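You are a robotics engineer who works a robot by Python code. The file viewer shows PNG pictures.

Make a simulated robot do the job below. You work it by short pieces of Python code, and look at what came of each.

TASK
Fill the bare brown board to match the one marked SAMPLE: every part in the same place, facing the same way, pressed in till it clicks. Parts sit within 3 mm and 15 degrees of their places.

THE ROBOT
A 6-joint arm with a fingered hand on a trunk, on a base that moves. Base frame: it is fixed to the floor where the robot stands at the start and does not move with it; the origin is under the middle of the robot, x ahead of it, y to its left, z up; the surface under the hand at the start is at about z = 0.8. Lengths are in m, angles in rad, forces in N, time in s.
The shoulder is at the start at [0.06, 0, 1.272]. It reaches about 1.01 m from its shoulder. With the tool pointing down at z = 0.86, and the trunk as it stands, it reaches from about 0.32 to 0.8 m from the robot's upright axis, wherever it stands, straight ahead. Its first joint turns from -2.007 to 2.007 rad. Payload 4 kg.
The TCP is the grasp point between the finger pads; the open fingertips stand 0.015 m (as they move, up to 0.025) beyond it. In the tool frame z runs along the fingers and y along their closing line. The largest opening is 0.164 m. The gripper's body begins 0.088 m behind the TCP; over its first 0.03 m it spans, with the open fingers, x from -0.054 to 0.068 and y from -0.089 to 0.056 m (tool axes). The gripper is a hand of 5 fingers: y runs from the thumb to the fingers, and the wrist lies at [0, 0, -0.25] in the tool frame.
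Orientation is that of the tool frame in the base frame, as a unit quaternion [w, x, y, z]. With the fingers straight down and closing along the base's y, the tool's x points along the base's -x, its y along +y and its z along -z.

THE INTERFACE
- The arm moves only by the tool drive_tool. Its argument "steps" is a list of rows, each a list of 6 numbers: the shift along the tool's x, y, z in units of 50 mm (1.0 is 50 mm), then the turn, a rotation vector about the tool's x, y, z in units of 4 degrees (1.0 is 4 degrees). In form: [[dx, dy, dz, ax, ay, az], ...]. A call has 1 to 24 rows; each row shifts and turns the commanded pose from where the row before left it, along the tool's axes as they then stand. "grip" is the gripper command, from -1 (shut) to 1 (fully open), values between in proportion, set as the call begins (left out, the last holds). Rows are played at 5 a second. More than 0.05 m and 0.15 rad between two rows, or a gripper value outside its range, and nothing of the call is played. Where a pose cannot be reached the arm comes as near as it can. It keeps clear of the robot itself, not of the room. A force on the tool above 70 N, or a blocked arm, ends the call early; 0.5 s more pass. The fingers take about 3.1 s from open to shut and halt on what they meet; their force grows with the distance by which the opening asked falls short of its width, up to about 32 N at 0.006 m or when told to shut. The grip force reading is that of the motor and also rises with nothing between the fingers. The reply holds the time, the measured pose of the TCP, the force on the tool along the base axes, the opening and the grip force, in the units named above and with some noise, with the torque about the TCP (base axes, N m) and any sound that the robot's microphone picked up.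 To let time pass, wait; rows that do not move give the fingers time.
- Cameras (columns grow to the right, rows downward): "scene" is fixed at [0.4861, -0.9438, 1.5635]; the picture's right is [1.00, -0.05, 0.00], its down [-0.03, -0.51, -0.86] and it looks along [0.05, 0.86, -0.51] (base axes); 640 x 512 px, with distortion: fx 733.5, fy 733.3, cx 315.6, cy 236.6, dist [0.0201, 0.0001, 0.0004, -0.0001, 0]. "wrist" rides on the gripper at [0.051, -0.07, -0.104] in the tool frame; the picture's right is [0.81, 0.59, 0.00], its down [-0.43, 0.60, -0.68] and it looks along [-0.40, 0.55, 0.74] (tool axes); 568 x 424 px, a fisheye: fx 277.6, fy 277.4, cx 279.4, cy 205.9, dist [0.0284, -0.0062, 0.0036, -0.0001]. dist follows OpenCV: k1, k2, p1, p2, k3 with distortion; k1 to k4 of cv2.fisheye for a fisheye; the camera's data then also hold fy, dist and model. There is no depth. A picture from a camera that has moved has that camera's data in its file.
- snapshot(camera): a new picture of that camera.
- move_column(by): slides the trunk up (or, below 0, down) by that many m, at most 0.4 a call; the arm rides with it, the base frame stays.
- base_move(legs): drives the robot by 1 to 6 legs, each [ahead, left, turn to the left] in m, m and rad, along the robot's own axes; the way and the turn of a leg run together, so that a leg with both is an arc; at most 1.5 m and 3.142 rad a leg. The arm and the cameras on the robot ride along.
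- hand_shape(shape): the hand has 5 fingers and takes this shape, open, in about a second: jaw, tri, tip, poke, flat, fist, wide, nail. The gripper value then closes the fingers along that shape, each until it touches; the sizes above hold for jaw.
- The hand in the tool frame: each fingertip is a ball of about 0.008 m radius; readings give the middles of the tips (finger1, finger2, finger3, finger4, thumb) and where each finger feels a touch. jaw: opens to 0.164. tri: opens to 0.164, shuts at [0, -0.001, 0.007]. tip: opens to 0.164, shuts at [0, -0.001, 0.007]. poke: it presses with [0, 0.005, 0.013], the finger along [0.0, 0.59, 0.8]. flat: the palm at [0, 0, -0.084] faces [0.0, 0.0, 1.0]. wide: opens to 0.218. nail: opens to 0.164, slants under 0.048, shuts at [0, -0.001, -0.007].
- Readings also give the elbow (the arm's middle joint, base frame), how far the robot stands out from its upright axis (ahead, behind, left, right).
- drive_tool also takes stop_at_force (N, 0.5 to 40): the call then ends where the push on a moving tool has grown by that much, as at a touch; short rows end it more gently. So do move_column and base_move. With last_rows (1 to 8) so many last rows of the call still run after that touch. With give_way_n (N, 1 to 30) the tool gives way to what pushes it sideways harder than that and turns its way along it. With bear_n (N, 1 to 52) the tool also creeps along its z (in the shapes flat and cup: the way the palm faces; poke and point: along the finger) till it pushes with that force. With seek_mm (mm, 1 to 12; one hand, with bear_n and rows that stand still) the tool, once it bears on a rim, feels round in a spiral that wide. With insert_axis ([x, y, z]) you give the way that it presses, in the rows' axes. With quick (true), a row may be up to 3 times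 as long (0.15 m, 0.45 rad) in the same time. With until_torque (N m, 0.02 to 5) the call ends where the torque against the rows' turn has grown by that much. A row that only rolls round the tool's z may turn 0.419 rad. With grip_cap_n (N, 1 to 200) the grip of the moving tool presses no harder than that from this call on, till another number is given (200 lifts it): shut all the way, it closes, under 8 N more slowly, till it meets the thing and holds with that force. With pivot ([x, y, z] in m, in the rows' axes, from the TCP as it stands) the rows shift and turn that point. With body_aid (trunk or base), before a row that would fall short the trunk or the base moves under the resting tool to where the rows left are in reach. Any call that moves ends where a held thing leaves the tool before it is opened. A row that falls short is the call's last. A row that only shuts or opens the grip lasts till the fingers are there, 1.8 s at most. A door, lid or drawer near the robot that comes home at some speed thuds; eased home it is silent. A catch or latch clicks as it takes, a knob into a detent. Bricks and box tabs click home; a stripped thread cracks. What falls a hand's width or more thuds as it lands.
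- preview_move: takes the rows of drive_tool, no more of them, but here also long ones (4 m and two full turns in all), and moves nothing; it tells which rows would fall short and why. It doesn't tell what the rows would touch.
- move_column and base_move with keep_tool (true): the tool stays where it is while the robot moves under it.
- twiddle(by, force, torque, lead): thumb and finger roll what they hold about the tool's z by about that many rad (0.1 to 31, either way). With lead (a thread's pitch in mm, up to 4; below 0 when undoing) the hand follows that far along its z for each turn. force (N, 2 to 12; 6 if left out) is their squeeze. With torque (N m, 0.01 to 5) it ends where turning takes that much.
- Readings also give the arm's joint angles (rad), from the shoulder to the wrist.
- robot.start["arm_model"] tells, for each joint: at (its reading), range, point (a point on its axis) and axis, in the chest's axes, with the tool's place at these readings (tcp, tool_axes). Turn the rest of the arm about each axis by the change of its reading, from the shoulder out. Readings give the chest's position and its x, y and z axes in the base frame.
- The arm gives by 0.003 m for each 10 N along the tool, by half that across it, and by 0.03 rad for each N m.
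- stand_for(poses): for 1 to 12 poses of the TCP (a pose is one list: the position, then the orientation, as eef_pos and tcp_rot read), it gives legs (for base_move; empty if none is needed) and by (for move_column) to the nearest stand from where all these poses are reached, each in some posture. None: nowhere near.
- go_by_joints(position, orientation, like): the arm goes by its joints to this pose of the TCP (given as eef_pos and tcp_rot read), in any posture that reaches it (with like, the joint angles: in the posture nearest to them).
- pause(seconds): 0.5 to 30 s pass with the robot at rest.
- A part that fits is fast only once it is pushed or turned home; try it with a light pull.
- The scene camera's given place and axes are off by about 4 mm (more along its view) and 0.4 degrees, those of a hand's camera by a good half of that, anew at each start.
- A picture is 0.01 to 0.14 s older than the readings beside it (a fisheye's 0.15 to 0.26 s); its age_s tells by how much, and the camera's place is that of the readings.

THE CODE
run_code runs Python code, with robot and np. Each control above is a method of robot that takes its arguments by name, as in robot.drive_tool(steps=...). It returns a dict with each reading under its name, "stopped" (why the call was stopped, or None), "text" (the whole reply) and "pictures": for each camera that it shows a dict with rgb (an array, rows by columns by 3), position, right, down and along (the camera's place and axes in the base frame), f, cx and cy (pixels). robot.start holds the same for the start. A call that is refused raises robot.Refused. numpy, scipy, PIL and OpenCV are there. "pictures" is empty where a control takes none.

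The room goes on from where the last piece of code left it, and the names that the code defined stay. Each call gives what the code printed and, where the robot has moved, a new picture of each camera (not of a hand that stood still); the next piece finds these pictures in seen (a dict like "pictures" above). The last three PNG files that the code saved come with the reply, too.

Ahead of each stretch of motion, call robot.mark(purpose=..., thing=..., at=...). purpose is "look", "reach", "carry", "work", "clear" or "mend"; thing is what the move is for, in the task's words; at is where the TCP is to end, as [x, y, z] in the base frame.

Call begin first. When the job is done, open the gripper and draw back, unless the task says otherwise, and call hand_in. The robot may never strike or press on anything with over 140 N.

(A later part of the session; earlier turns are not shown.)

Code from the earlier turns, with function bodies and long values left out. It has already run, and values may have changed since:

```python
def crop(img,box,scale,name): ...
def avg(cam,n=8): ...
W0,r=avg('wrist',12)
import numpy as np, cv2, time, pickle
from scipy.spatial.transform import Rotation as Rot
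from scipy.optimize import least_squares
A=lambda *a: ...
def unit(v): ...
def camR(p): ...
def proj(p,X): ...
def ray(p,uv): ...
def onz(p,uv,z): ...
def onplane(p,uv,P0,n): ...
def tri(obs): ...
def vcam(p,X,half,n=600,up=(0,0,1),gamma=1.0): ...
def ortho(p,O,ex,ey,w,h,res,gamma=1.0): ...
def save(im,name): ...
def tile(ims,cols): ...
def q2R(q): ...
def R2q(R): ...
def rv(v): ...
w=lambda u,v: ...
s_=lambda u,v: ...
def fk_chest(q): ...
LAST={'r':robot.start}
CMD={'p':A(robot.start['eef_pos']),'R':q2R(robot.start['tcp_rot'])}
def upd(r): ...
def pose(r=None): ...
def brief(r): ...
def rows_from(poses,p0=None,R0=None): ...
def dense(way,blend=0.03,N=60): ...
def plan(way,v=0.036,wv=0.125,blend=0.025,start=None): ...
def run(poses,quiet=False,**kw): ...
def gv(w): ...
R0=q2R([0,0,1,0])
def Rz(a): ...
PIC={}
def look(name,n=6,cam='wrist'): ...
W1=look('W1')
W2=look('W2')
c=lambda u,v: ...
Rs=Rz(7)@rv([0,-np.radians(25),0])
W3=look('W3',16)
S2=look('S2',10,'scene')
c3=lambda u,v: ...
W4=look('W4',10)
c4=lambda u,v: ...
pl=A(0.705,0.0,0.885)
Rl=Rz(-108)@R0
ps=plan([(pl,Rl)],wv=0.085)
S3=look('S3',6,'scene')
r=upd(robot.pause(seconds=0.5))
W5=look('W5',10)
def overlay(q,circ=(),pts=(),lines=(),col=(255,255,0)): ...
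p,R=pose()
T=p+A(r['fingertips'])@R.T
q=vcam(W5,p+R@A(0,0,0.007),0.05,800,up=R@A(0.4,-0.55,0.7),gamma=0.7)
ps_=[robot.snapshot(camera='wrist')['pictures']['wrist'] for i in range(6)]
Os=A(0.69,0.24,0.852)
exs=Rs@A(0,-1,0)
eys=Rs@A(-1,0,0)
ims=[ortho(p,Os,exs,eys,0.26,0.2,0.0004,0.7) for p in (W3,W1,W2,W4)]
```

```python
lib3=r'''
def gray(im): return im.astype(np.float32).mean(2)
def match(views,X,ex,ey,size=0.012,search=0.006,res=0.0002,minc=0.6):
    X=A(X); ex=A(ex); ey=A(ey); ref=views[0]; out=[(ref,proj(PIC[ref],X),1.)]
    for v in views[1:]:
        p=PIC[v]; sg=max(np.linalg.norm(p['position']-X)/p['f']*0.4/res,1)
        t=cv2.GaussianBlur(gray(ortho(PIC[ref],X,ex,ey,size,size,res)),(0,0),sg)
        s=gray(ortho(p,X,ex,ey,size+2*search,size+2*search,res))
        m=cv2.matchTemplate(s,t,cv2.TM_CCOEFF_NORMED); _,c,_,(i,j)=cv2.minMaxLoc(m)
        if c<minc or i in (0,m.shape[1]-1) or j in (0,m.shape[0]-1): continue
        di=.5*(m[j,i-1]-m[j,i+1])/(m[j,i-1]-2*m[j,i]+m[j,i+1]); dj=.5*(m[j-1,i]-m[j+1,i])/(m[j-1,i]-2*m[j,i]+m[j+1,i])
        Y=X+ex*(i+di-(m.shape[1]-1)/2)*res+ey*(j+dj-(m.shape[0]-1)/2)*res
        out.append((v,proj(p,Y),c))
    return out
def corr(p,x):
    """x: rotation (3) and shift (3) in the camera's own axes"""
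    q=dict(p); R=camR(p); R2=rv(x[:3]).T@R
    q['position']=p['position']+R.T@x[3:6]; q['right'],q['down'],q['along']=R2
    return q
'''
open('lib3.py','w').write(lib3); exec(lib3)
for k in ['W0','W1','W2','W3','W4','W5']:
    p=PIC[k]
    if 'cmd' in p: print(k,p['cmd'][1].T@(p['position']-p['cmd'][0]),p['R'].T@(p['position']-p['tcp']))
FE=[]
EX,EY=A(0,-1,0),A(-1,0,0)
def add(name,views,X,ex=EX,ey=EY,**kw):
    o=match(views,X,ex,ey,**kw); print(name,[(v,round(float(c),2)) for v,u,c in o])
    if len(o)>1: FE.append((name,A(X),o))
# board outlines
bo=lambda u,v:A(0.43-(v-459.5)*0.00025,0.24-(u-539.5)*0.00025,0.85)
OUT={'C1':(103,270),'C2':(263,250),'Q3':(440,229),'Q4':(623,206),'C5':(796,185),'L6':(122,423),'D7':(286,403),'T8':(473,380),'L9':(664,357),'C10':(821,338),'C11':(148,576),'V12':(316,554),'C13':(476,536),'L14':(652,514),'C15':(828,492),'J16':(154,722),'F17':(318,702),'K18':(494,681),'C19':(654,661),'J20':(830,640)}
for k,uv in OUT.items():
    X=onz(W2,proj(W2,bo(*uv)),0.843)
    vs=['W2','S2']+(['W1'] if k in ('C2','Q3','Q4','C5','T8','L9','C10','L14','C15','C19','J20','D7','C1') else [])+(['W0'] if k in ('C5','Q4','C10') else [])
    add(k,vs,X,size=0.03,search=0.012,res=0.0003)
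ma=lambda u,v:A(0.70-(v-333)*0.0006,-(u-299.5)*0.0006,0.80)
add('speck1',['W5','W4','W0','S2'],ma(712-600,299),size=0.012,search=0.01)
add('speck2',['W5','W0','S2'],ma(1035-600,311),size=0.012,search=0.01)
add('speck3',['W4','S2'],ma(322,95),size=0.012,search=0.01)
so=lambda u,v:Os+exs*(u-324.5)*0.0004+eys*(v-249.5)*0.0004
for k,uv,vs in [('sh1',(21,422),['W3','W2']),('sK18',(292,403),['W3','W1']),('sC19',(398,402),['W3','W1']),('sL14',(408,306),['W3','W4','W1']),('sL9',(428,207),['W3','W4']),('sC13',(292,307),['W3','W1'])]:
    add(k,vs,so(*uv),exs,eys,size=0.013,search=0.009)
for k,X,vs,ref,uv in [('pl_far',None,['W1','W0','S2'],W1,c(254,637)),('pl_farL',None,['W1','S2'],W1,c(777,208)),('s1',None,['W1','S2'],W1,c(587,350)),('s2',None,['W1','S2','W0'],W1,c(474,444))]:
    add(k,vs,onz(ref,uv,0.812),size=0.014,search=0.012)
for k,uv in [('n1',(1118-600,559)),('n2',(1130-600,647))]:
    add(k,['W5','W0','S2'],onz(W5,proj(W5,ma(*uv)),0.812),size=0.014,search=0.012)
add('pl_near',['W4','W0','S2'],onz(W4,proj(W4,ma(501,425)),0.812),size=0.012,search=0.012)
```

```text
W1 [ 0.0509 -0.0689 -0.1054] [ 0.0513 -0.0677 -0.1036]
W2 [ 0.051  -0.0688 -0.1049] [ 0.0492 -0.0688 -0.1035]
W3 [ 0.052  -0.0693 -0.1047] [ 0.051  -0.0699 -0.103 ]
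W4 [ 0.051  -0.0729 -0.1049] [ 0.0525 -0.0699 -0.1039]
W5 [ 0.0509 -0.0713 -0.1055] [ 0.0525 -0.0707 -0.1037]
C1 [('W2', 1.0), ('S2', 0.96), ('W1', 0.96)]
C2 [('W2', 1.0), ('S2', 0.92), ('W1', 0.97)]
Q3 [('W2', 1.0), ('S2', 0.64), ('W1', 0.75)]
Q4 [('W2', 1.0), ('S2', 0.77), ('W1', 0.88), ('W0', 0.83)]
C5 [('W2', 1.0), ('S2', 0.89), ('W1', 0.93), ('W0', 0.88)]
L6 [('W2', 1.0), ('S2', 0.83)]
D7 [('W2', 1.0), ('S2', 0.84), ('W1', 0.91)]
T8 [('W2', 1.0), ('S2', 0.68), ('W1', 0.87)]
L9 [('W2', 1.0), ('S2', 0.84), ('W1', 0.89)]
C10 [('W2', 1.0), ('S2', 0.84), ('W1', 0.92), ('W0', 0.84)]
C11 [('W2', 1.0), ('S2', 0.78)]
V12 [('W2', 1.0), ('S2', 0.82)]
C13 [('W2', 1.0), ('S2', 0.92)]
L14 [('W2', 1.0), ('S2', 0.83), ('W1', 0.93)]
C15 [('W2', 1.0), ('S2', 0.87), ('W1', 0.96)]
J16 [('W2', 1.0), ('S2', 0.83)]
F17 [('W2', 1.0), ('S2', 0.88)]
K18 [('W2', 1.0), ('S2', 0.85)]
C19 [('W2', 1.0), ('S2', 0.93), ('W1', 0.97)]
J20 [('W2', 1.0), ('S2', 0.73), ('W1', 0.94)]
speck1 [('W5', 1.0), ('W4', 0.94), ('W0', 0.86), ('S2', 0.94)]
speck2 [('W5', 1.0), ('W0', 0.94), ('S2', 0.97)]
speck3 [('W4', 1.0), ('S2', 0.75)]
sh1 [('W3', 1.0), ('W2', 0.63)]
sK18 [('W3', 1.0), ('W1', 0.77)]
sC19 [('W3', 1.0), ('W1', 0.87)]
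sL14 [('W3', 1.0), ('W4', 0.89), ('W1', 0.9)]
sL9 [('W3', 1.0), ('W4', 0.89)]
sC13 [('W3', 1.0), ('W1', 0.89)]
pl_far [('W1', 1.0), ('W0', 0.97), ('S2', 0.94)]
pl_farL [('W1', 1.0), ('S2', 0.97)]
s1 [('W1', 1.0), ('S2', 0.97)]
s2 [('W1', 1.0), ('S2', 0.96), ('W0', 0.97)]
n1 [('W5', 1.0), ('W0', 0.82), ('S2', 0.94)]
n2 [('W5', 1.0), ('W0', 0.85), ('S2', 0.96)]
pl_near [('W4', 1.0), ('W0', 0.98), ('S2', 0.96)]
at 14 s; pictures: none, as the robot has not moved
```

```python
def bundle(FE,sp=0.0003,sr=0.001):
    wv=sorted({v for _,_,o in FE for v,_,_ in o if v[0]!='S'}); nv=len(wv); nf=len(FE)
    def cams(x):
        C={v:corr(corr(PIC[v],x[:6]),x[12+6*i:18+6*i]) for i,v in enumerate(wv)}
        C['S']=corr(S2,x[6:12]); return C
    def res(x,show=False):
        C=cams(x); P=x[12+6*nv:].reshape(-1,3); r=[]
        for (n,_,o),X in zip(FE,P):
            e=[(proj(C['S' if v[0]=='S' else v],X)-u) for v,u,cc in o]
            if show: print(n,X,[(v[0],np.round(k,1).tolist()) for v,k in zip(o,e)])
            r+=[k/0.25 for k in e]
        r.append(x[:3]/0.004); r.append(x[3:6]/0.002); r.append(x[6:9]/0.007); r.append(x[9:12]/0.005)
        for i in range(nv): r.append(x[12+6*i:15+6*i]/sr); r.append(x[15+6*i:18+6*i]/sp)
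        return np.concatenate(r)
    x0=np.r_[np.zeros(12+6*nv),np.concatenate([X for _,X,_ in FE])]
    so_=least_squares(res,x0,loss='soft_l1',x_scale=0.001)
    cov=np.linalg.inv(so_.jac.T@so_.jac)
    return so_.x,res,wv,np.sqrt(np.diag(cov))
x,res_,wv,sd=bundle(FE)
res_(x,True)
print('wrist',x[:6],sd[:6]); print('scene',x[6:12],sd[6:12]); print(wv); print(x[12:12+6*len(wv)].reshape(-1,6))
```

```text
C1 [0.4816 0.3581 0.8445] [('W2', [-0.0, 0.0]), ('S2', [0.0, 0.0]), ('W1', [0.1, -0.1])]
C2 [0.4865 0.3162 0.8447] [('W2', [0.0, -0.0]), ('S2', [0.0, 0.0]), ('W1', [-0.0, 0.0])]
Q3 [0.4923 0.2706 0.844 ] [('W2', [-0.0, 0.0]), ('S2', [0.1, -0.1]), ('W1', [0.0, -0.1])]
Q4 [0.498  0.2229 0.8442] [('W2', [-0.0, 0.0]), ('S2', [0.1, -0.0]), ('W1', [0.0, -0.1]), ('W0', [0.0, 0.0])]
C5 [0.5032 0.1779 0.8443] [('W2', [-0.0, -0.1]), ('S2', [0.1, 0.1]), ('W1', [0.0, 0.1]), ('W0', [0.1, 0.1])]
L6 [0.4418 0.3532 0.8444] [('W2', [0.0, -0.0]), ('S2', [0.0, -0.0])]
D7 [0.447  0.3107 0.8443] [('W2', [-0.0, 0.1]), ('S2', [-0.0, -0.0]), ('W1', [0.0, -0.1])]
T8 [0.4528 0.2619 0.8445] [('W2', [-0.0, 0.0]), ('S2', [-0.1, -0.0]), ('W1', [-0.0, -0.1])]
L9 [0.4587 0.2122 0.8446] [('W2', [-0.1, 0.0]), ('S2', [-0.0, 0.1]), ('W1', [0.1, 0.0])]
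C10 [0.4636 0.1715 0.8443] [('W2', [-0.0, 0.0]), ('S2', [0.1, 0.0]), ('W1', [-0.0, -0.0]), ('W0', [0.2, -0.0])]
C11 [0.402  0.3464 0.8446] [('W2', [0.0, -0.0]), ('S2', [0.0, -0.0])]
V12 [0.4077 0.3027 0.8446] [('W2', [-0.0, 0.0]), ('S2', [-0.1, 0.0])]
C13 [0.4123 0.2611 0.8446] [('W2', [0.0, -0.0]), ('S2', [0.0, -0.0])]
L14 [0.4178 0.2153 0.8447] [('W2', [0.0, -0.0]), ('S2', [0.0, -0.0]), ('W1', [-0.0, 0.0])]
C15 [0.4235 0.1697 0.8445] [('W2', [0.1, -0.1]), ('S2', [0.1, -0.0]), ('W1', [-0.0, 0.1])]
J16 [0.3641 0.345  0.8445] [('W2', [-0.0, 0.0]), ('S2', [-0.1, 0.0])]
F17 [0.3693 0.3025 0.8442] [('W2', [-0.0, 0.0]), ('S2', [-0.1, 0.0])]
K18 [0.3746 0.2563 0.8449] [('W2', [0.0, -0.0]), ('S2', [0.0, -0.0])]
C19 [0.3798 0.2148 0.8449] [('W2', [0.0, -0.0]), ('S2', [-0.0, 0.0]), ('W1', [-0.0, 0.0])]
J20 [0.3851 0.1692 0.8445] [('W2', [0.1, -0.1]), ('S2', [0.0, -0.0]), ('W1', [-0.1, 0.1])]
speck1 [0.7232 0.1131 0.7978] [('W5', [-0.1, 0.0]), ('W4', [0.3, -0.0]), ('W0', [-0.2, 0.0]), ('S2', [0.3, 0.0])]
speck2 [ 0.7153 -0.084   0.7993] [('W5', [0.0, -0.0]), ('W0', [-0.1, -0.0]), ('S2', [-0.1, -0.0])]
speck3 [ 0.8478 -0.0117  0.7988] [('W4', [0.0, 0.0]), ('S2', [-0.0, 0.0])]
sh1 [0.6139 0.3562 0.8222] [('W3', [-0.0, -0.0]), ('W2', [0.0, 0.0])]
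sK18 [0.6331 0.2471 0.8276] [('W3', [0.0, -0.0]), ('W1', [-0.0, 0.0])]
sC19 [0.6389 0.2048 0.8272] [('W3', [0.0, -0.0]), ('W1', [-0.1, 0.1])]
sL14 [0.6738 0.2051 0.8441] [('W3', [-0.1, -0.0]), ('W4', [0.0, 0.1]), ('W1', [0.2, -0.1])]
sL9 [0.7104 0.2015 0.8611] [('W3', [0.0, 0.1]), ('W4', [-0.0, -0.1])]
sC13 [0.6681 0.2514 0.8434] [('W3', [0.0, -0.1]), ('W1', [-0.1, 0.1])]
pl_far [0.6182 0.1169 0.813 ] [('W1', [-0.0, 0.0]), ('W0', [0.0, -0.1]), ('S2', [0.0, 0.0])]
pl_farL [0.3701 0.0872 0.814 ] [('W1', [0.0, -0.0]), ('S2', [0.1, 0.0])]
s1 [0.444  0.0951 0.8136] [('W1', [-0.0, 0.0]), ('S2', [-0.1, 0.0])]
s2 [0.4935 0.1013 0.8138] [('W1', [-0.0, 0.0]), ('S2', [-0.0, 0.1]), ('W0', [0.1, 0.1])]
n1 [ 0.5709 -0.119   0.8135] [('W5', [0.1, -0.0]), ('W0', [-0.2, -0.1]), ('S2', [-0.1, -0.2])]
n2 [ 0.5213 -0.1258  0.8134] [('W5', [0.0, 0.0]), ('W0', [0.0, -0.0]), ('S2', [0.0, -0.0])]
pl_near [ 0.6452 -0.1112  0.8124] [('W4', [-0.0, 0.1]), ('W0', [0.2, -0.1]), ('S2', [0.0, 0.0])]
wrist [-0.001   0.0016  0.002   0.0005  0.0021 -0.0014] [0.0015 0.0018 0.0018 0.0008 0.0014 0.001 ]
scene [-0.0025  0.0041  0.0083 -0.0028 -0.0032  0.0009] [0.0023 0.0019 0.0022 0.0025 0.0031 0.0023]
['W0', 'W1', 'W2', 'W3', 'W4', 'W5']
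[[ 0.0004  0.0006  0.0003  0.0001 -0.0001 -0.0002]
 [-0.0002 -0.0017 -0.0005 -0.0004  0.0001  0.0002]
 [-0.0003 -0.0002  0.0004  0.      0.0001 -0.0001]
 [ 0.0003 -0.0001 -0.0001 -0.     -0.0001 -0.0001]
 [-0.0001  0.0013  0.0002  0.0012  0.0001 -0.0001]
 [-0.0001 -0.0001 -0.0001 -0.0001 -0.      0.0003]]
at 14 s; pictures: none, as the robot has not moved
```

```python
XW=x[:6].copy(); XS=x[6:12].copy()
RAW=dict(PIC)
C={v:corr(corr(PIC[v],XW),x[12+6*i:18+6*i]) for i,v in enumerate(wv)}
for k in ('S0','S1','S2','S3'): C[k]=corr(PIC[k],XS)
def look(name,n=6,cam='wrist'):
    p,_=avg(cam,n); p['tcp'],p['R']=pose(); p['cmd']=(CMD['p'].copy(),CMD['R'].copy()); p['tips']=A(LAST['r']['fingertips']); PIC[name]=p
    C[name]=corr(p,XW if cam=='wrist' else XS); return C[name]
ZB=0.8445; ZT=0.799; ZP=0.8135
HP={'C1':((86,274),(122,268)),'C2':((245,252),(282,247)),'Q3':((405,234),(474,225)),'Q4':((589,210),(657,202)),'C5':((781,187),(811,183)),'L6':((97,426),(146,419)),'D7':((256,407),(315,399)),'T8':((427,385),(519,374)),'L9':((638,360),(691,354)),'C10':((807,340),(836,336)),'C11':((108,580),(188,571)),'V12':((301,557),(331,552)),'C13':((465,537),(486,535)),'L14':((626,517),(679,511)),'C15':((818,493),(839,491)),'J16':((139,724),(169,721)),'F17':((276,707),(361,697)),'K18':((471,683),(517,678)),'C19':((644,663),(666,660)),'J20':((801,643),(859,636))}
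HOLE={}
for k,hs in HP.items():
    H=[]
    for uv in hs:
        X=onz(C['W2'],proj(W2,bo(*uv)),ZB)
        for it in range(3):
            im=ortho(C['W2'],X,(1,0,0),(0,1,0),0.003,0.003,0.0001)[...,0].astype(float)
            u,v=np.meshgrid(np.arange(30)-14.5,np.arange(30)-14.5)
            wt=np.clip(np.percentile(im,40)-im,0,None)*(u*u+v*v<14**2)
            X=X+A((wt*u).sum(),(wt*v).sum(),0)/wt.sum()*0.0001
        H.append(X)
    H=np.array(H); HOLE[k]=H; d=H[0]-H[1]
    print(k,H.mean(0),'pitch %.1f'%(np.linalg.norm(d)*1e3),'ang %.1f'%(np.degrees(np.arctan2(d[1],d[0]))-90))
cen=np.array([HOLE[k].mean(0) for k in HP])
for i in range(4):
    q=cen[5*i:5*i+5]; print('row angle',-np.degrees(np.arctan(np.polyfit(q[:,1],q[:,0],1)[0])))
BY=7.05; RB=Rz(BY); bx,by=RB[:,0],RB[:,1]
im=ortho(C['W2'],(0.435,0.26,ZB),-by,-bx,0.24,0.18,0.00015,0.8); save(im,'a.png')
```

```text
C1 [0.4815 0.3581 0.8445] pitch 9.0 ang 13.9
C2 [0.4867 0.3161 0.8445] pitch 9.9 ang 6.0
Q3 [0.492  0.2708 0.8445] pitch 18.0 ang 7.2
Q4 [0.4978 0.223  0.8445] pitch 18.1 ang 7.3
C5 [0.5032 0.1782 0.8445] pitch 7.6 ang 7.0
L6 [0.4415 0.3529 0.8445] pitch 12.7 ang 6.8
D7 [0.4468 0.3105 0.8445] pitch 15.0 ang 7.5
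T8 [0.4527 0.2619 0.8445] pitch 24.1 ang 7.5
L9 [0.4586 0.2122 0.8445] pitch 13.9 ang 7.1
C10 [0.4636 0.1715 0.8445] pitch 7.5 ang 7.5
C11 [0.4023 0.3463 0.8445] pitch 20.9 ang 7.3
V12 [0.4074 0.3027 0.8445] pitch 7.9 ang 8.6
C13 [0.4124 0.2612 0.8445] pitch 5.5 ang 7.2
L14 [0.418  0.2153 0.8445] pitch 14.0 ang 6.9
C15 [0.4235 0.1697 0.8445] pitch 5.5 ang 5.8
J16 [0.364  0.345  0.8445] pitch 7.6 ang 5.3
F17 [0.3691 0.3022 0.8445] pitch 22.6 ang 6.9
K18 [0.3747 0.2565 0.8445] pitch 11.9 ang 6.8
C19 [0.3798 0.2147 0.8445] pitch 5.6 ang 7.1
J20 [0.3853 0.1692 0.8445] pitch 15.2 ang 7.1
row angle 6.844977580744588
row angle 6.924964884227846
row angle 6.870438340523056
row angle 6.923065976999713
at 14 s; pictures: a.png
```

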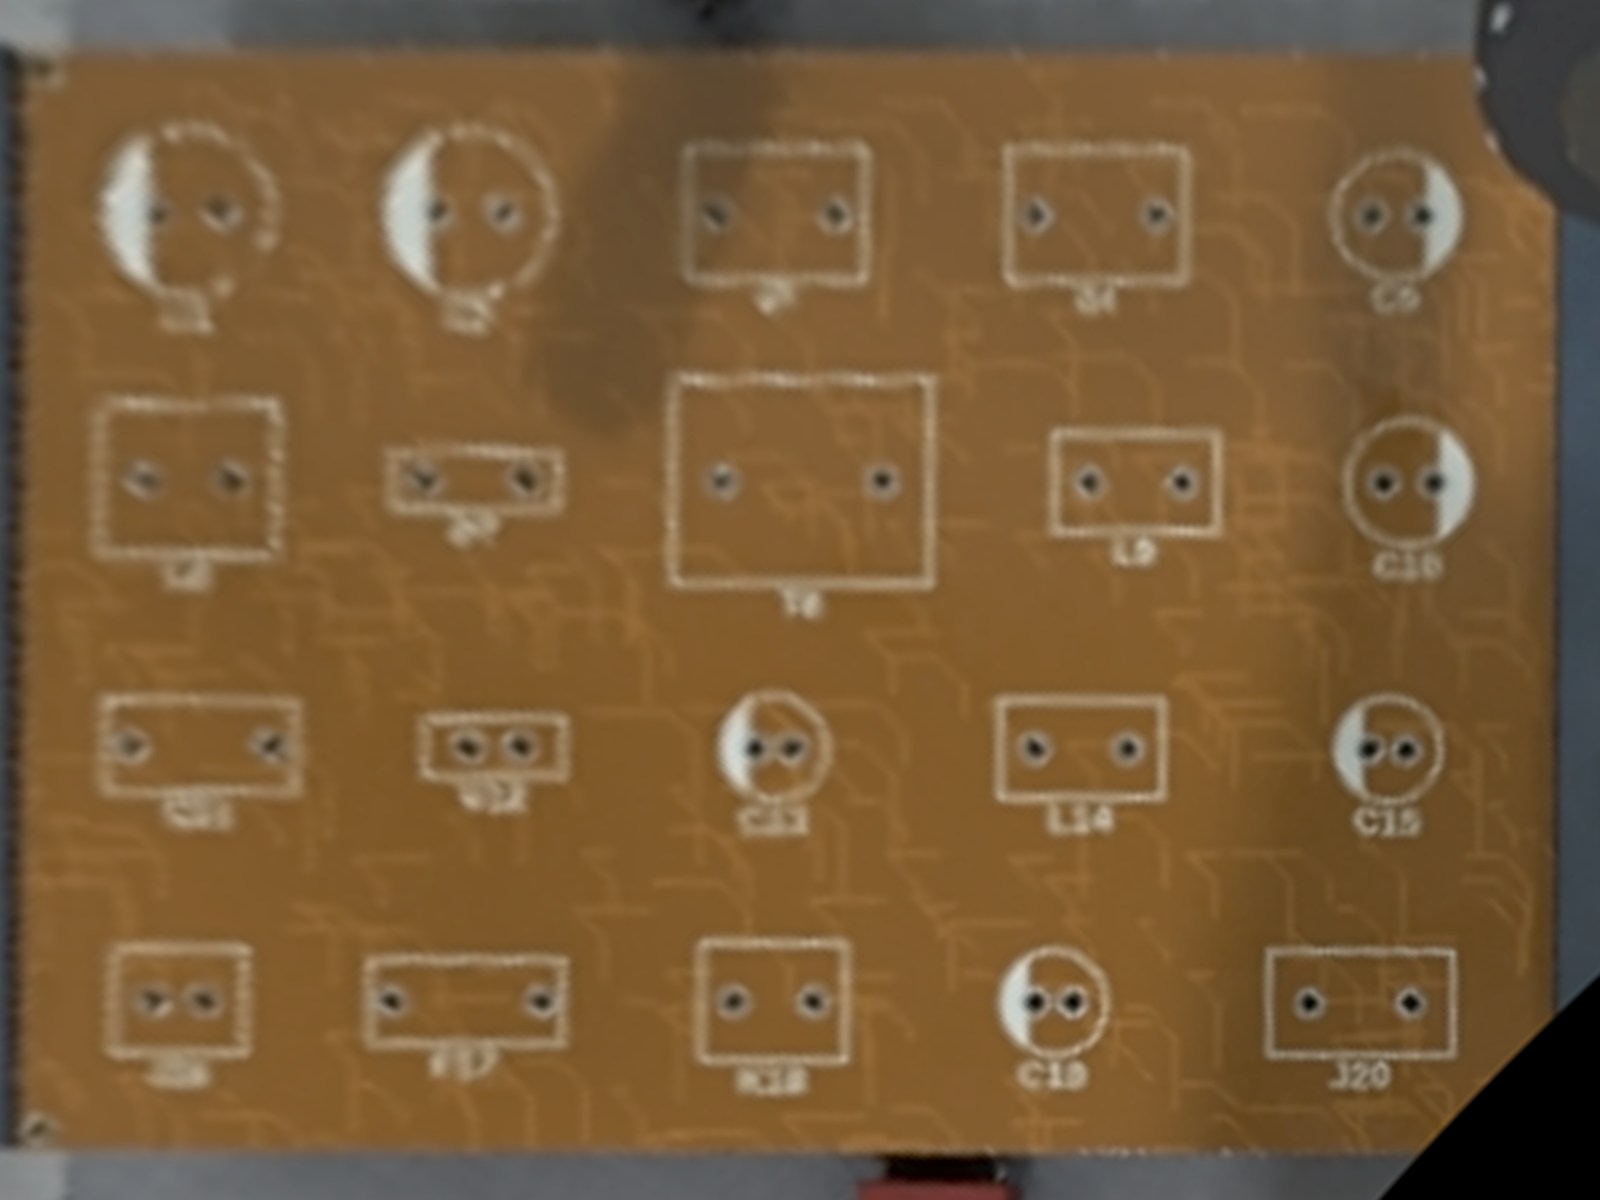

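```python
BY=6.9; RB=Rz(BY); bx,by=RB[:,0],RB[:,1]
PL={k:HOLE[k].mean(0) for k in HOLE}
O_B=PL['T8'].copy()
LOC={k:RB.T@(PL[k]-O_B) for k in PL}
LOC['C1'][0]=LOC['C2'][0]; 
for i in range(4):
    ks=list(HP)[5*i:5*i+5]; m=np.median([LOC[k][0] for k in ks])
    for k in ks: LOC[k][0]=m; PL[k]=O_B+RB@LOC[k]
print({k:np.round(v[:2]*1e3,1).tolist() for k,v in LOC.items()})
# sample plane: match label patches between bare board ortho and W3
def sframe(z): return A(z[:3]),Rz(z[3])@rv([0,-np.radians(z[4]),0])
z0=[0.7096,0.2566,0.8635,6.9,25]
def patchmatch(t,s,res):
    m=cv2.matchTemplate(s,t,cv2.TM_CCOEFF_NORMED); _,cc,_,(i,j)=cv2.minMaxLoc(m)
    return (i-(m.shape[1]-1)/2)*res,(j-(m.shape[0]-1)/2)*res,cc
lab={'J20':(1360,1076),'C19':(1052,1076),'K18':(771,1080),'F17':(463,1065),'C15':(1386,821),'L14':(1080,820),'C13':(772,821),'C10':(1408,566),'L9':(1133,553),'T8':(802,605),'C11':(198,815),'V12':(492,798),'D7':(474,532)}
obs=[]
for k,(u,v) in lab.items():
    Xb=A(0.435,0.26,ZB)-by*(u-799.5)*0.00015-bx*(v-599.5)*0.00015; L=RB.T@(Xb-O_B)
    t=gray(ortho(C['W2'],Xb,-by,-bx,0.014,0.006,0.0001))
    Os,Rs_=sframe(z0); Xs=Os+Rs_@L
    s_i=gray(ortho(C['W3'],Xs,-Rs_[:,1],-Rs_[:,0],0.03,0.022,0.0001))
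    du,dv,cc=patchmatch(t,s_i,0.0001); print(k,round(du*1e3,1),round(dv*1e3,1),round(cc,2),end=' | ')
    if cc>0.6: obs.append((L,proj(C['W3'],Xs-Rs_[:,1]*du-Rs_[:,0]*dv)))
def rs(z):
    Os,Rs_=sframe(z); return np.concatenate([proj(C['W3'],Os+Rs_@L)-u for L,u in obs])
so_=least_squares(rs,z0,loss='soft_l1',f_scale=0.3); print(); print(so_.x,np.round(so_.fun,1))
O_S,R_S=sframe(so_.x)
lib4=r'''
def boxL(x0,x1,y0,y1,z0,z1):
    V=lambda i,j,k:A((x0,x1)[i],(y0,y1)[j],(z0,z1)[k])/1e3
    L=[[V(0,0,k),V(1,0,k),V(1,1,k),V(0,1,k),V(0,0,k)] for k in (0,1)]
    return [np.array(l) for l in L+[[V(i,j,0),V(i,j,1)] for i in (0,1) for j in (0,1)]]
def circL(r,c,ax):
    t=np.linspace(0,2*np.pi,33); a,b={'z':(0,1),'x':(1,2)}[ax]; P=np.zeros((33,3)); P[:,a]=r*np.cos(t); P[:,b]=r*np.sin(t)
    return (P+A(c))/1e3
def wire(k):
    m=MOD[k]; L=[]
    for g in m['g']:
        if g[0]=='b': L+=boxL(*g[1:])
        elif g[0]=='c': L+=[circL(g[1],(0,0,z),'z') for z in g[2:4]]
        elif g[0]=='d': L+=[circL(g[1],(xx,0,g[2]),'x') for xx in (-g[3]/2,g[3]/2)]
    for s in (-1,1): L.append(np.array([[0,s*m['pitch']/2,0],[0,s*m['pitch']/2,-PINL]])/1e3)
    return L
def drawpart(q,k,O,R,col=(255,255,0),im=None):
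    im=q['rgb'].copy() if im is None else im
    for l in wire(k):
        P=proj(q,O+l@R.T); cv2.polylines(im,[np.round(P*16).astype(np.int32)],False,col,1,cv2.LINE_AA,4)
    return im
def label(im,t):
    cv2.putText(im,t,(4,16),cv2.FONT_HERSHEY_SIMPLEX,0.55,(255,255,255),1,cv2.LINE_AA); return im
'''
open('lib4.py','w').write(lib4); exec(lib4)
PINL=4.
def B(tx,wy,h,z0=0): return ('b',-tx/2,tx/2,-wy/2,wy/2,z0,h)
MOD={'C1':dict(g=[('c',10,0,35)],pitch=10),'C5':dict(g=[('c',7,0,25)],pitch=7.5),'C13':dict(g=[('c',5.75,0,20)],pitch=5.5),
'Q3':dict(g=[B(15.5,22,30)],pitch=18),'L6':dict(g=[B(6,22.5,22),B(18,13,16)],pitch=12.7),'D7':dict(g=[B(4.5,20.5,18)],pitch=15),'T8':dict(g=[B(8,34,30),B(26,22,22)],pitch=24),
'L9':dict(g=[B(11,20,3),('d',10,13,7)],pitch=14),'C11':dict(g=[B(10,24.5,18)],pitch=21),'V12':dict(g=[('d',8.5,11,4.5)],pitch=8),'J16':dict(g=[B(11.5,16,14)],pitch=7.6),'F17':dict(g=[B(8.5,24.5,12)],pitch=22.6),'K18':dict(g=[B(13.2,17.5,15)],pitch=12),'J20':dict(g=[B(11.3,23,14)],pitch=15.2)}
for a_,b_ in dict(C2='C1',C10='C5',C15='C13',C19='C13',Q4='Q3',L14='L9').items(): MOD[a_]=MOD[b_]
def showsample(ks,cam='W3'):
    ims=[]
    for k in ks:
        O=O_S+R_S@LOC[k]; q=vcam(C[cam],O+R_S[:,2]*0.012,0.026,360,up=R_S[:,0],gamma=0.65)
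        ims.append(label(drawpart(q,k,O,R_S),k))
    return ims
save(tile(showsample(['C2','Q4','C10','L6','D7','T8','L9','C11','V12','C15','J16','F17','K18','J20','L14']),5),'a.png')
```

```text
{'C1': [40.0, 92.1], 'C2': [40.0, 49.7], 'Q3': [40.0, 4.1], 'Q4': [40.0, -44.1], 'C5': [40.0, -89.2], 'L6': [-0.1, 91.7], 'D7': [-0.1, 48.9], 'T8': [-0.1, 0.0], 'L9': [-0.1, -50.1], 'C10': [-0.1, -91.1], 'C11': [-40.1, 89.8], 'V12': [-40.1, 46.0], 'C13': [-40.1, 4.1], 'L14': [-40.1, -42.1], 'C15': [-40.1, -88.0], 'J16': [-78.1, 93.2], 'F17': [-78.1, 50.0], 'K18': [-78.1, 4.0], 'C19': [-78.1, -38.1], 'J20': [-78.1, -84.0]}
J20 4.3 -4.8 0.77 | C19 4.7 -4.8 0.88 | K18 4.8 -4.9 0.85 | F17 4.9 -4.4 0.57 | C15 4.8 -4.7 0.84 | L14 4.6 -4.7 0.92 | C13 4.7 -4.7 0.84 | C10 4.9 -4.5 0.91 | L9 4.9 -4.4 0.9 | T8 5.1 -4.5 0.83 | C11 5.1 -4.6 0.81 | V12 4.8 -4.5 0.83 | D7 4.8 -4.5 0.88 | 
[ 0.7147  0.2524  0.8651  6.8745 25.1032] [-0.3 -0.1  0.  -0.1 -0.  -0.2  0.2 -0.1 -0.1 -0.1 -0.2 -0.1  0.3  0.   0.2  0.2  0.3  0.1  0.   0.1 -0.2  0.2 -0.2  0.1]
at 14 s; pictures: a.png
```

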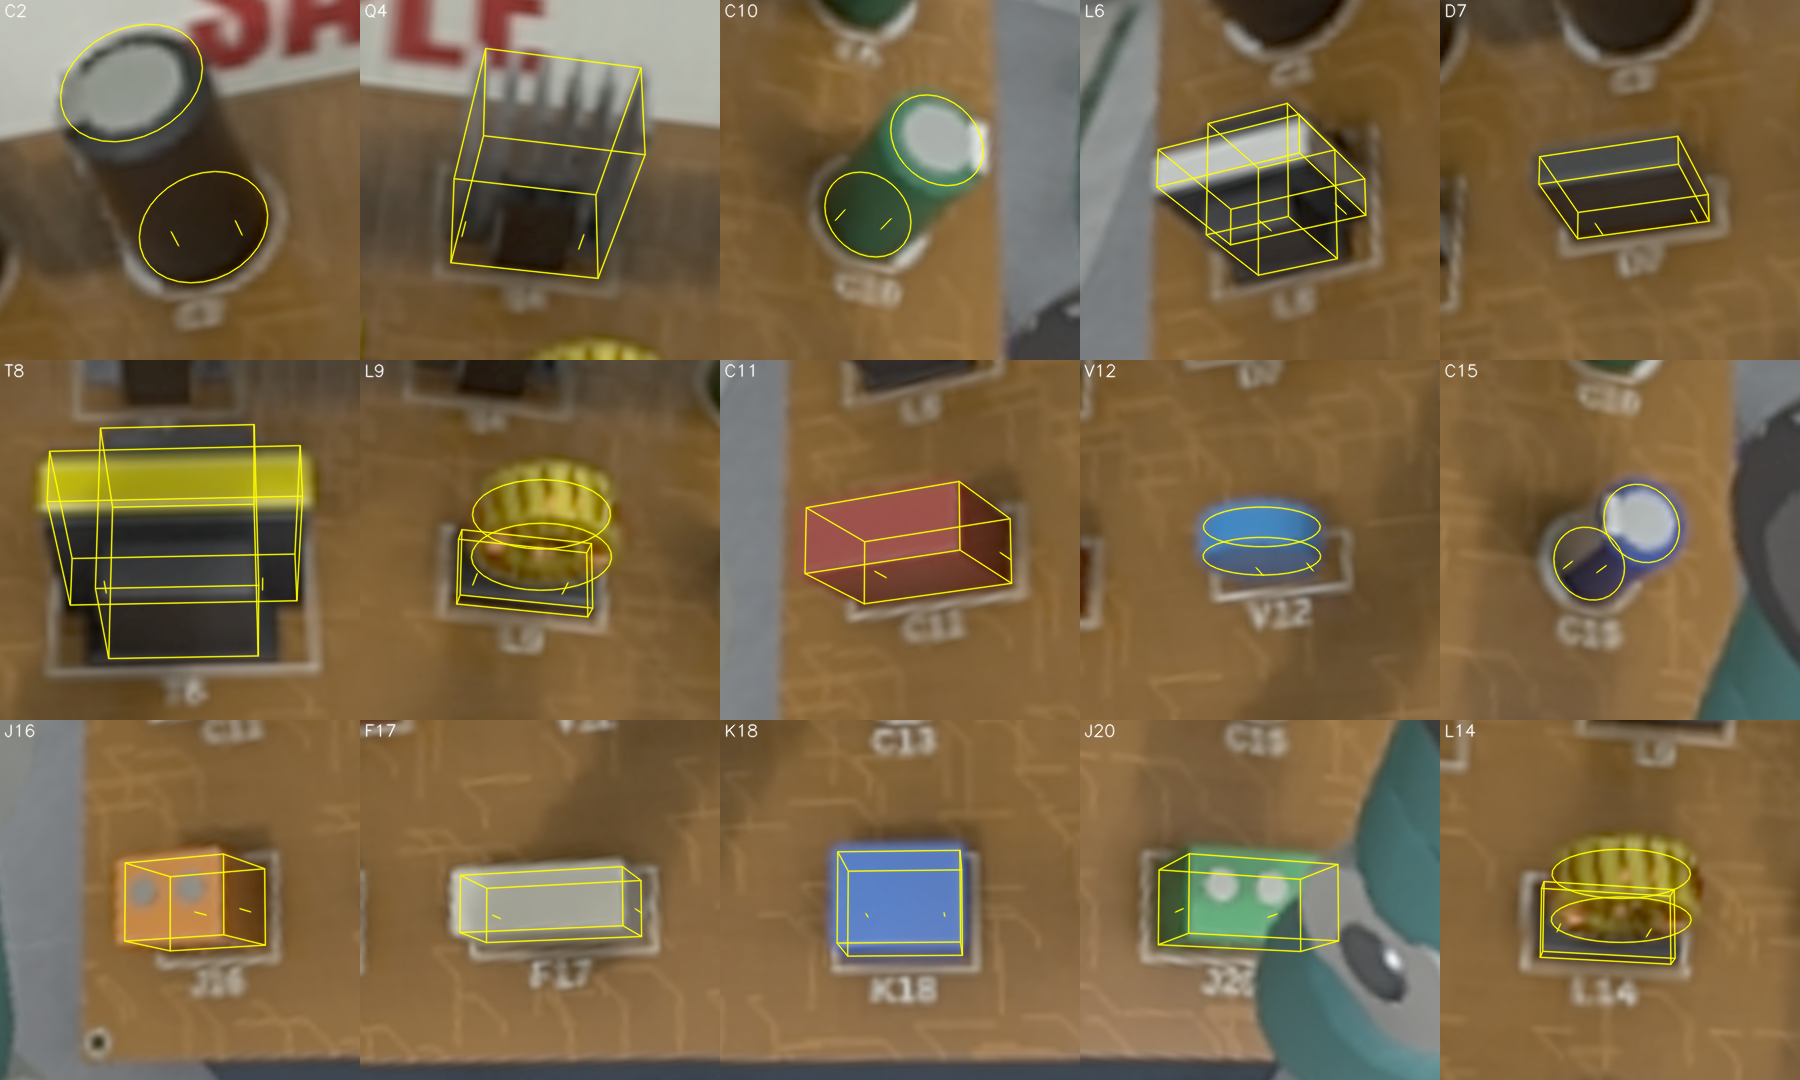

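```python
Rcam=np.array([[0.8091,0.5876,-0.0006],[-0.4323,0.5948,-0.6777],[-0.398,0.5486,0.7353]])
Rcam=Rot.from_matrix(Rcam).as_matrix()
def toolcam(p=None):
    q=dict(W0); q['position']=A(0.051,-0.070,-0.104); q['right'],q['down'],q['along']=Rcam
    q=corr(q,XW)
    if p is not None: q['rgb']=p['rgb']
    return q
TC=toolcam()
def fj(uv,ang,off):
    d=A(np.sin(np.radians(ang)),np.cos(np.radians(ang)),0); n=np.cross(d,[0,0,1.]); n*=np.sign(n@TC['position'])
    X=onplane(TC,uv,n*off,n); return np.round(A(X@d,X[2])*1e3,1)
print('W5 thumb mid',fj((178,131),180,0.010),'dist',fj((236,135),180,0.008),'f2 dist',fj((367,210),36,0.008))
print('W0 thumb mid',fj((128,102),180,0.010),'dist',fj((144,45),180,0.008))
print('W5 f1 mid',fj((448,98),108,0.010),'dist',fj((457,21),108,0.008))
q=toolcam(W5); T=A(LAST['r']['fingertips'])
v=vcam(q,A(0,0,0.007),0.05,700,up=A(0.4,-0.55,0.7),gamma=0.7)
a=overlay(v,[(t,0.008) for t in T[[1,2,4]]],T[[1,2,4]])
p,R=pose()
v=vcam(C['S3'],p+A(0,0,0.07),0.14,700,gamma=0.8)
b=overlay(v,[(p+R@t,0.008) for t in T])
save(tile([a,b],2),'a.png')
```

```text
W5 thumb mid [ 58.8 -41.3] dist [ 38.  -11.2] f2 dist [44.  -9.9]
W0 thumb mid [ 73.8 -47.6] dist [ 85.9 -14.8]
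W5 f1 mid [ 77.9 -53.1] dist [100.3 -27.1]
at 14 s; pictures: a.png
```

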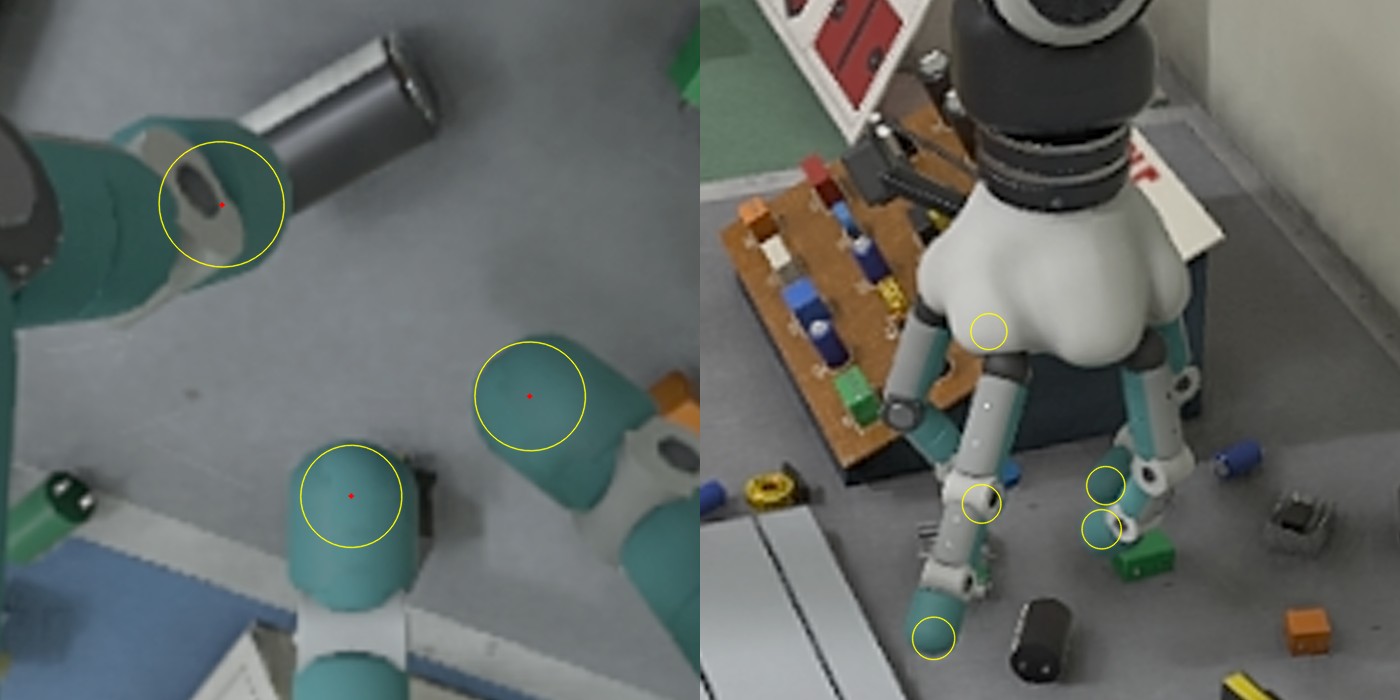

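```python
lib5=r'''
FANG=[108,36,-36,-108,180]
def fdir(i): return A(np.sin(np.radians(FANG[i])),np.cos(np.radians(FANG[i])),0)
def tips_for(w):
    rho=w/2+0.008; T=np.array([fdir(i)*rho+A(0,0,0.007) for i in range(5)])
    T[0]=[0.112,-0.0365,-0.0095]; T[3]=[-0.112,-0.0365,-0.0095]; return T
def hand_caps(tips):
    """capsules (a,b,r) in the tool frame"""
    out=[]
    for i,t in enumerate(tips):
        d=fdir(i); rho=t@d; b=A(0.043,-0.088); e=A(rho,t[2]); L1,L2=0.050,0.0578
        D=min(np.linalg.norm(e-b),L1+L2-1e-5); u=unit(e-b); a=(L1*L1-L2*L2+D*D)/(2*D); h=np.sqrt(max(L1*L1-a*a,0))
        m=b+a*u+h*A(u[1],-u[0]); P=lambda q:d*q[0]+A(0,0,q[1])
        dj=t+unit(P(m)-t)*0.021
        out+=[(t,dj,0.009),(dj,P(m),0.0105),(P(m),P(b),0.012)]
    out+=[(A(0,0,-0.135),A(0,0,-0.135),0.057),(A(0,0,-0.17),A(0,0,-0.25),0.052),(A(0.058,-0.08,-0.118),A(0.058,-0.08,-0.118),0.026)]
    return out
def prim_in(g,P,eps=0.):
    if g[0]=='b': return (P[...,0]>g[1]+eps)&(P[...,0]<g[2]-eps)&(P[...,1]>g[3]+eps)&(P[...,1]<g[4]-eps)&(P[...,2]>g[5]+eps)&(P[...,2]<g[6]-eps)
    if g[0]=='c': return (np.hypot(P[...,0],P[...,1])<g[1]-eps)&(P[...,2]>g[2]+eps)&(P[...,2]<g[3]-eps)
    return (np.hypot(P[...,1],P[...,2]-g[2])<g[1]-eps)&(abs(P[...,0])<g[3]/2-eps)
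def edges(gs,cam):
    """edge samples (point, tangent), part frame in mm; cam in the part frame"""
    P=[];T=[]
    def seg(a,b,n):
        for s in (np.arange(n)+.8)/(n+.6): P.append(a+s*(b-a)); T.append(unit(b-a))
    for g in gs:
        if g[0]=='b':
            for l in boxL(*g[1:]):
                for a,b in zip(l[:-1],l[1:]): seg(a*1e3,b*1e3,8)
        else:
            if g[0]=='c': e1,e2,ax,r,c0,c1=A(1,0,0),A(0,1,0),A(0,0,1),g[1],A(0,0,g[2]),A(0,0,g[3])
            else: e1,e2,ax,r,c0,c1=A(0,1,0),A(0,0,1),A(1,0,0),g[1],A(-g[3]/2,0,g[2]),A(g[3]/2,0,g[2])
            for c in (c0,c1):
                for t in np.arange(28)*2*np.pi/28: P.append(c+r*(np.cos(t)*e1+np.sin(t)*e2)); T.append(-np.sin(t)*e1+np.cos(t)*e2)
            v=cam-c0; a0=np.arctan2(v@e2,v@e1); da=np.arccos(r/np.hypot(v@e1,v@e2))
            for t in (a0+da,a0-da):
                o=r*(np.cos(t)*e1+np.sin(t)*e2); seg(c0+o,c1+o,12 if g[0]=='c' else 2)
    return np.array(P),np.array(T)
def seg_dist(P,a,b):
    ab=b-a; t=np.clip((P-a)@ab/max(ab@ab,1e-12),0,1); return np.linalg.norm(P-a-t[...,None]*ab,axis=-1)
def hand_pose_from(p):
    R=camR(p).T@camR(TC); return p['position']-R@TC['position'],R
def visible(gs,Pm,O,R,p,hand=None):
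    cam=R.T@(p['position']-O)*1e3; d=cam-Pm; d/=np.linalg.norm(d,axis=1)[:,None]
    S=Pm[:,None]+d[:,None]*np.r_[0,np.arange(0.4,45,0.6)][None,:,None]; ok=np.ones(len(Pm),bool)
    for g in gs: ok&=~prim_in(g,S,0.05).any(1)
    if hand is not None:
        hp,hR,tips=hand; S=Pm[:,None]+d[:,None]*np.arange(0,125 if p['model']=='fisheye' else 300,2.5)[None,:,None]
        S=(O+S/1e3@R.T-hp)@hR
        for a,b,r in hand_caps(tips)[:15 if p['model']=='fisheye' else 18]: ok&=~(seg_dist(S,a,b)<r+0.0018).any(1)
    return ok
def edge_obs(gs,O,R,p,hand,rng):
    Pm,Tm=edges(gs,R.T@(p['position']-O)*1e3); ok=visible(gs,Pm,O,R,p,hand)
    X=O+Pm/1e3@R.T; u=proj(p,X); t=proj(p,X+Tm@R.T*1e-4)-u; t/=np.linalg.norm(t,axis=1)[:,None]+1e-12; n=np.stack([-t[:,1],t[:,0]],1)
    ok&=(u[:,0]>4)&(u[:,1]>4)&(u[:,0]<p['rgb'].shape[1]-5)&(u[:,1]<p['rgb'].shape[0]-5)
    s=np.arange(-rng-1,rng+1.01,0.125); im=p['rgb'].astype(np.float32); pr=0
    for o in (-0.7,0,0.7):
        m=(u[:,None]+t[:,None]*o+n[:,None]*s[None,:,None]).astype(np.float32); pr=pr+cv2.remap(im,m[...,0],m[...,1],cv2.INTER_CUBIC)/3
    g=np.linalg.norm(pr[:,8:]-pr[:,:-8],axis=2); s=s[4:-4]
    pk=np.zeros_like(g); pk[:,1:-1]=g[:,1:-1]*((g[:,1:-1]>=g[:,2:])&(g[:,1:-1]>g[:,:-2]))
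    j=(pk*np.exp(-.5*(s/(rng*0.8))**2)).argmax(1); st=pk[np.arange(len(j)),j]
    ok&=st>5
    return ok,u+n*s[j][:,None],n,np.clip(st/22,0,1),Pm
def efit(fn,x0,sig,views,rngs=(3,2,1.5,1,1),extra=None,verbose=True):
    """fn(x)->(gs,O,R); views: list of (picture, hand or None[, weight])"""
    x0=A(x0); sig=A(sig); x=x0.copy()
    for rng in rngs:
        gs,O,R=fn(x); ob=[edge_obs(gs,O,R,v[0],v[1],rng) for v in views]
        def res(z):
            x=x0+z*sig; gs,O,R=fn(x); r=[]
            for v,(ok,u,n,w,_) in zip(views,ob):
                Pm,_=edges(gs,R.T@(v[0]['position']-O)*1e3)
                r.append((((proj(v[0],O+Pm/1e3@R.T)-u)*n).sum(1)*w)[ok]/0.4*(v[2] if len(v)>2 else 1))
            r=np.concatenate(r); r=np.sign(r)*np.sqrt(np.log1p(r*r))*0.6
            return np.r_[r,z,extra(x) if extra else []]
        so=least_squares(res,(x-x0)/sig,max_nfev=12,diff_step=None); x=x0+so.x*sig
    sd=np.sqrt(np.diag(np.linalg.inv(so.jac.T@so.jac)))*sig
    if verbose: print('fit',np.round(x,2),'sd',np.round(sd,2),'n',[int(o[0].sum()) for o in ob])
    return x
def drawvis(q,gs,pitch,O,R,p=None,hand=None,col=(255,255,0),im=None):
    im=q['rgb'].copy() if im is None else im
    Pm,Tm=edges(gs,R.T@(q['position']-O)*1e3); ok=visible(gs,Pm,O,R,p or q,hand)
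    for u in proj(q,O+Pm[ok]/1e3@R.T): cv2.circle(im,tuple(int(k) for k in np.round(u*16)),18,col,-1,cv2.LINE_AA,4)
    for s in (-1,1):
        P=proj(q,O+np.array([[0,s*pitch/2,0],[0,s*pitch/2,-PINL]])/1e3@R.T); cv2.polylines(im,[np.round(P*16).astype(np.int32)],False,(255,0,255) if s>0 else (255,60,0),1,cv2.LINE_AA,4)
    return im
def showfit(gs,pitch,O,R,views,half=0.028,n=450,gamma=0.65,raw=False,zc=0.01):
    ims=[];rw=[]
    for v in views:
        p=v[0]; al=unit(O-p['position']); up=A(0,0,1) if abs(al[2])<0.97 else A(1,0,0)
        q=vcam(p,O+R[:,2]*zc,half,n,up=up,gamma=gamma); ims.append(drawvis(q,gs,pitch,O,R,p,v[1])); rw.append(q['rgb'])
    return ims+rw if raw else ims
def lying(az,roll=0,pitch=0):
    """part frame for a part whose top points along azimuth az; roll 0: its +x face is up"""
    return Rz(az)@rv([0,np.radians(90-pitch),0])@Rz(180+roll)
def V(name,w=1):
    p=C[name]
    if p['model']=='fisheye': hp,hR=hand_pose_from(p); return (p,(hp,hR,PIC[name].get('tips',tips_for(0.164))),w)
    return (p,(PIC[name]['tcp'],PIC[name]['R'],PIC[name]['tips']) if 'tcp' in PIC[name] else None,w)
'''
open('lib5.py','w').write(lib5); exec(lib5)
def fn(x): return [('c',x[4],0,x[5])],A(x[0],x[1],x[2])/1e3,lying(x[3],0)
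vs=[V('W4'),V('W5'),V('S2')]
xk=efit(fn,[694,-16,809.5,70,10.3,34],[3,3,2,5,1,2],vs)
gs,O,R=fn(xk)
save(tile(showfit(gs,10,O,lying(xk[3],-30),vs,raw=True,zc=0.015),3),'a.png')
```

```text
fit [694.2  -14.97 809.37  66.92  10.74  32.55] sd [0.16 0.15 0.28 0.39 0.07 0.19] n [51, 49, 67]
at 14 s; pictures: a.png
```

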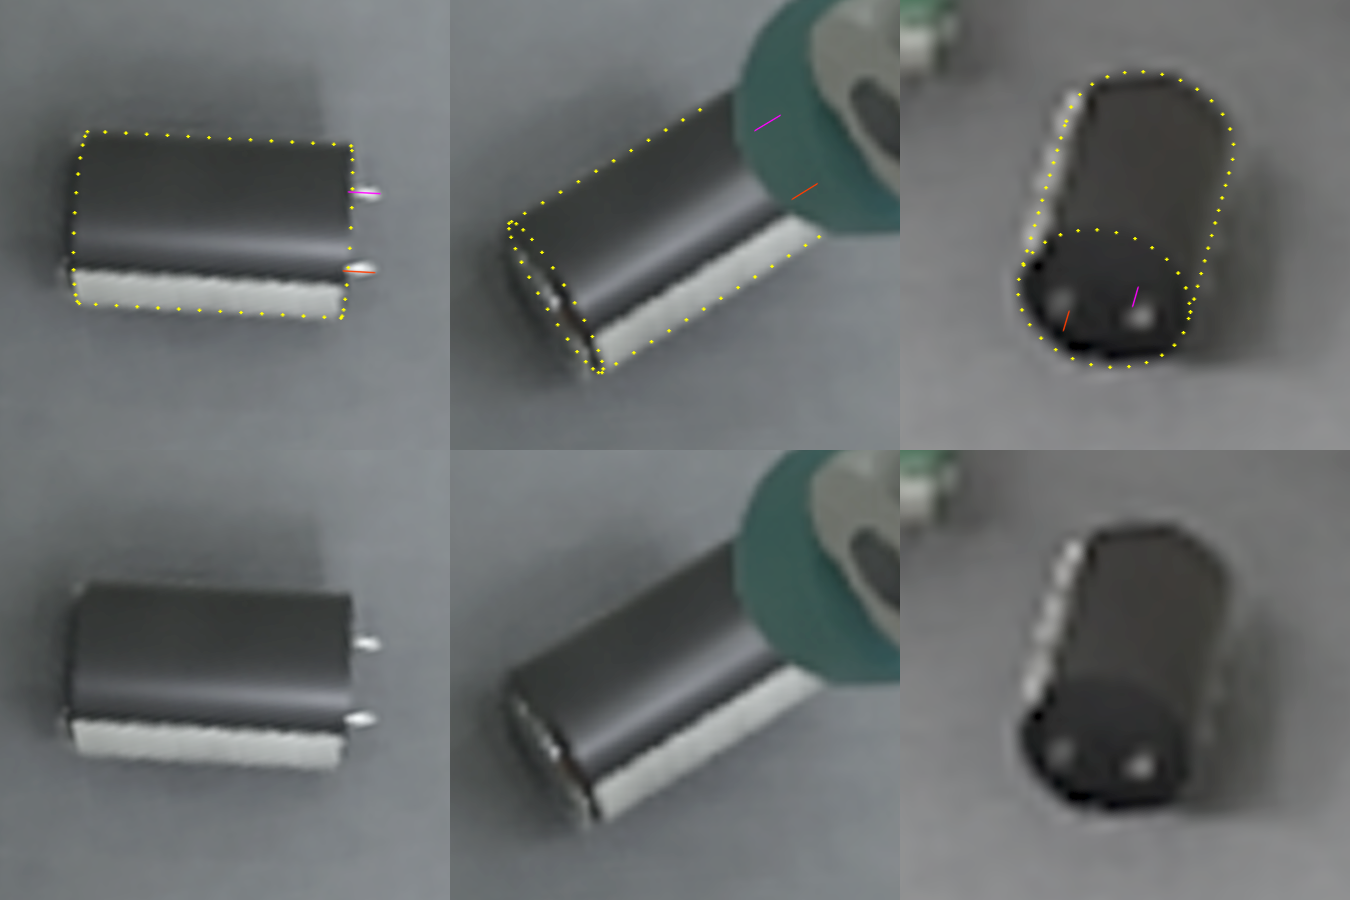

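```python
MOD['C1']['g']=[('c',10.4,0,33)]
LOOSE={}
def fit_cyl(name,k,cx,cy,az,views,roll=0):
    g=MOD[k]['g'][0]; r,h=g[1],g[3]
    def fn(x):
        R=lying(x[2],roll); return [('c',x[3],0,x[4])],A(x[0],x[1],ZT*1e3+x[3]+x[5])/1e3-R[:,2]*x[4]/2e3,R
    x=efit(fn,[cx,cy,az,r,h,0],[3,3,8,0.6,1.5,0.5],views); gs,O,R=fn(x); LOOSE[name]=dict(k=k,O=O,R=R,x=x); return gs,O,R
def fit_box(name,k,cx,cy,az,views,roll=0,pitch=0):
    g=MOD[k]['g'][0]; t,wd,h=g[2]*2,g[4]*2,g[6]
    def fn(x):
        R=lying(x[2],roll,pitch); return [B(x[3],x[4],x[5])],A(x[0],x[1],ZT*1e3+x[3]/2+x[6])/1e3-R[:,2]*x[5]/2e3,R
    x=efit(fn,[cx,cy,az,t,wd,h,0],[3,3,8,1.5,1.5,2,0.5],views); gs,O,R=fn(x); LOOSE[name]=dict(k=k,O=O,R=R,x=x); return gs,O,R
LOOSE['blk1']=dict(k='C1',O=O,R=lying(xk[3],195))
MOD['C5']['g']=[('c',7.3,0,24)]; MOD['C13']['g']=[('c',6,0,20)]
MOD['J20']['g']=[B(12.3,24,14)]; MOD['J16']['g']=[B(12.5,17,14)]; MOD['Q3']['g']=[B(14,23,30)]
ims=[]
for f,name,k,cx,cy,az,vn,roll in [(fit_cyl,'grn1','C5',676,55,-22,['W5','W4','S2'],0),(fit_cyl,'grn2','C5',703,-143,-100,['W5','W0','S2'],0),(fit_cyl,'blu1','C13',769,100,145,['W4','W0','S2'],0),(fit_cyl,'blu2','C13',818,114,205,['W4','W0','S2'],0),(fit_cyl,'blk2','C1',884,48,-100,['W4','W0','S2'],0),
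   (fit_box,'J20','J20',757,52,100,['W4','W5','S2'],0),(fit_box,'J16','J16',811,-17,85,['W4','W0','S2'],0),(fit_box,'hs1','Q3',678,79,178,['W5','W4','S2'],180),(fit_box,'hs2','Q3',829,58,48,['W4','W0','S2'],180)]:
    vs=[V(v) for v in vn]; print(name,end=' '); gs,O,R=f(name,k,cx,cy,az,vs,roll)
    ims+=[label(i,name) for i in showfit(gs,MOD[k]['pitch'],O,R,vs,n=300,half=0.026)]
save(tile(ims,6),'a.png')
```

```text
grn1 fit [676.12  54.24 -21.11   7.09  24.38   0.48] sd [0.12 0.1  0.68 0.08 0.21 0.31] n [63, 34, 67]
grn2 fit [ 702.63 -139.68 -100.69    7.57   24.86    0.3 ] sd [0.13 0.18 0.69 0.09 0.39 0.24] n [56, 67, 67]
blu1 fit [773.03 102.9  142.51   4.51  20.83   0.2 ] sd [0.27 0.26 1.47 0.15 0.26 0.36] n [55, 66, 66]
blu2 fit [822.65 117.89 205.1    5.94  20.98   0.11] sd [0.31 0.24 0.89 0.11 0.47 0.29] n [67, 67, 67]
blk2 fit [ 890.36   50.27 -106.26   10.41   34.62   -0.05] sd [0.22 0.21 0.66 0.11 0.38 0.25] n [63, 67, 66]
J20 fit [759.98  54.75 100.89  12.37  24.47  15.85  -0.18] sd [0.18 0.09 0.5  0.33 0.28 0.16 0.29] n [72, 70, 72]
J16 fit [814.72 -14.99  84.42  12.16  16.96  15.79  -0.13] sd [0.18 0.12 0.84 0.34 0.31 0.22 0.28] n [72, 72, 72]
hs1 fit [677.77  78.65 173.43  14.66  22.88  29.33  -0.24] sd [0.17 0.13 0.33 0.62 0.25 0.32 0.38] n [39, 31, 71]
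hs2 fit [832.16  59.49  49.57  13.21  21.26  22.65  -0.09] sd [0.36 0.28 1.01 0.49 0.36 0.53 0.41] n [62, 65, 67]
at 14 s; pictures: a.png
```

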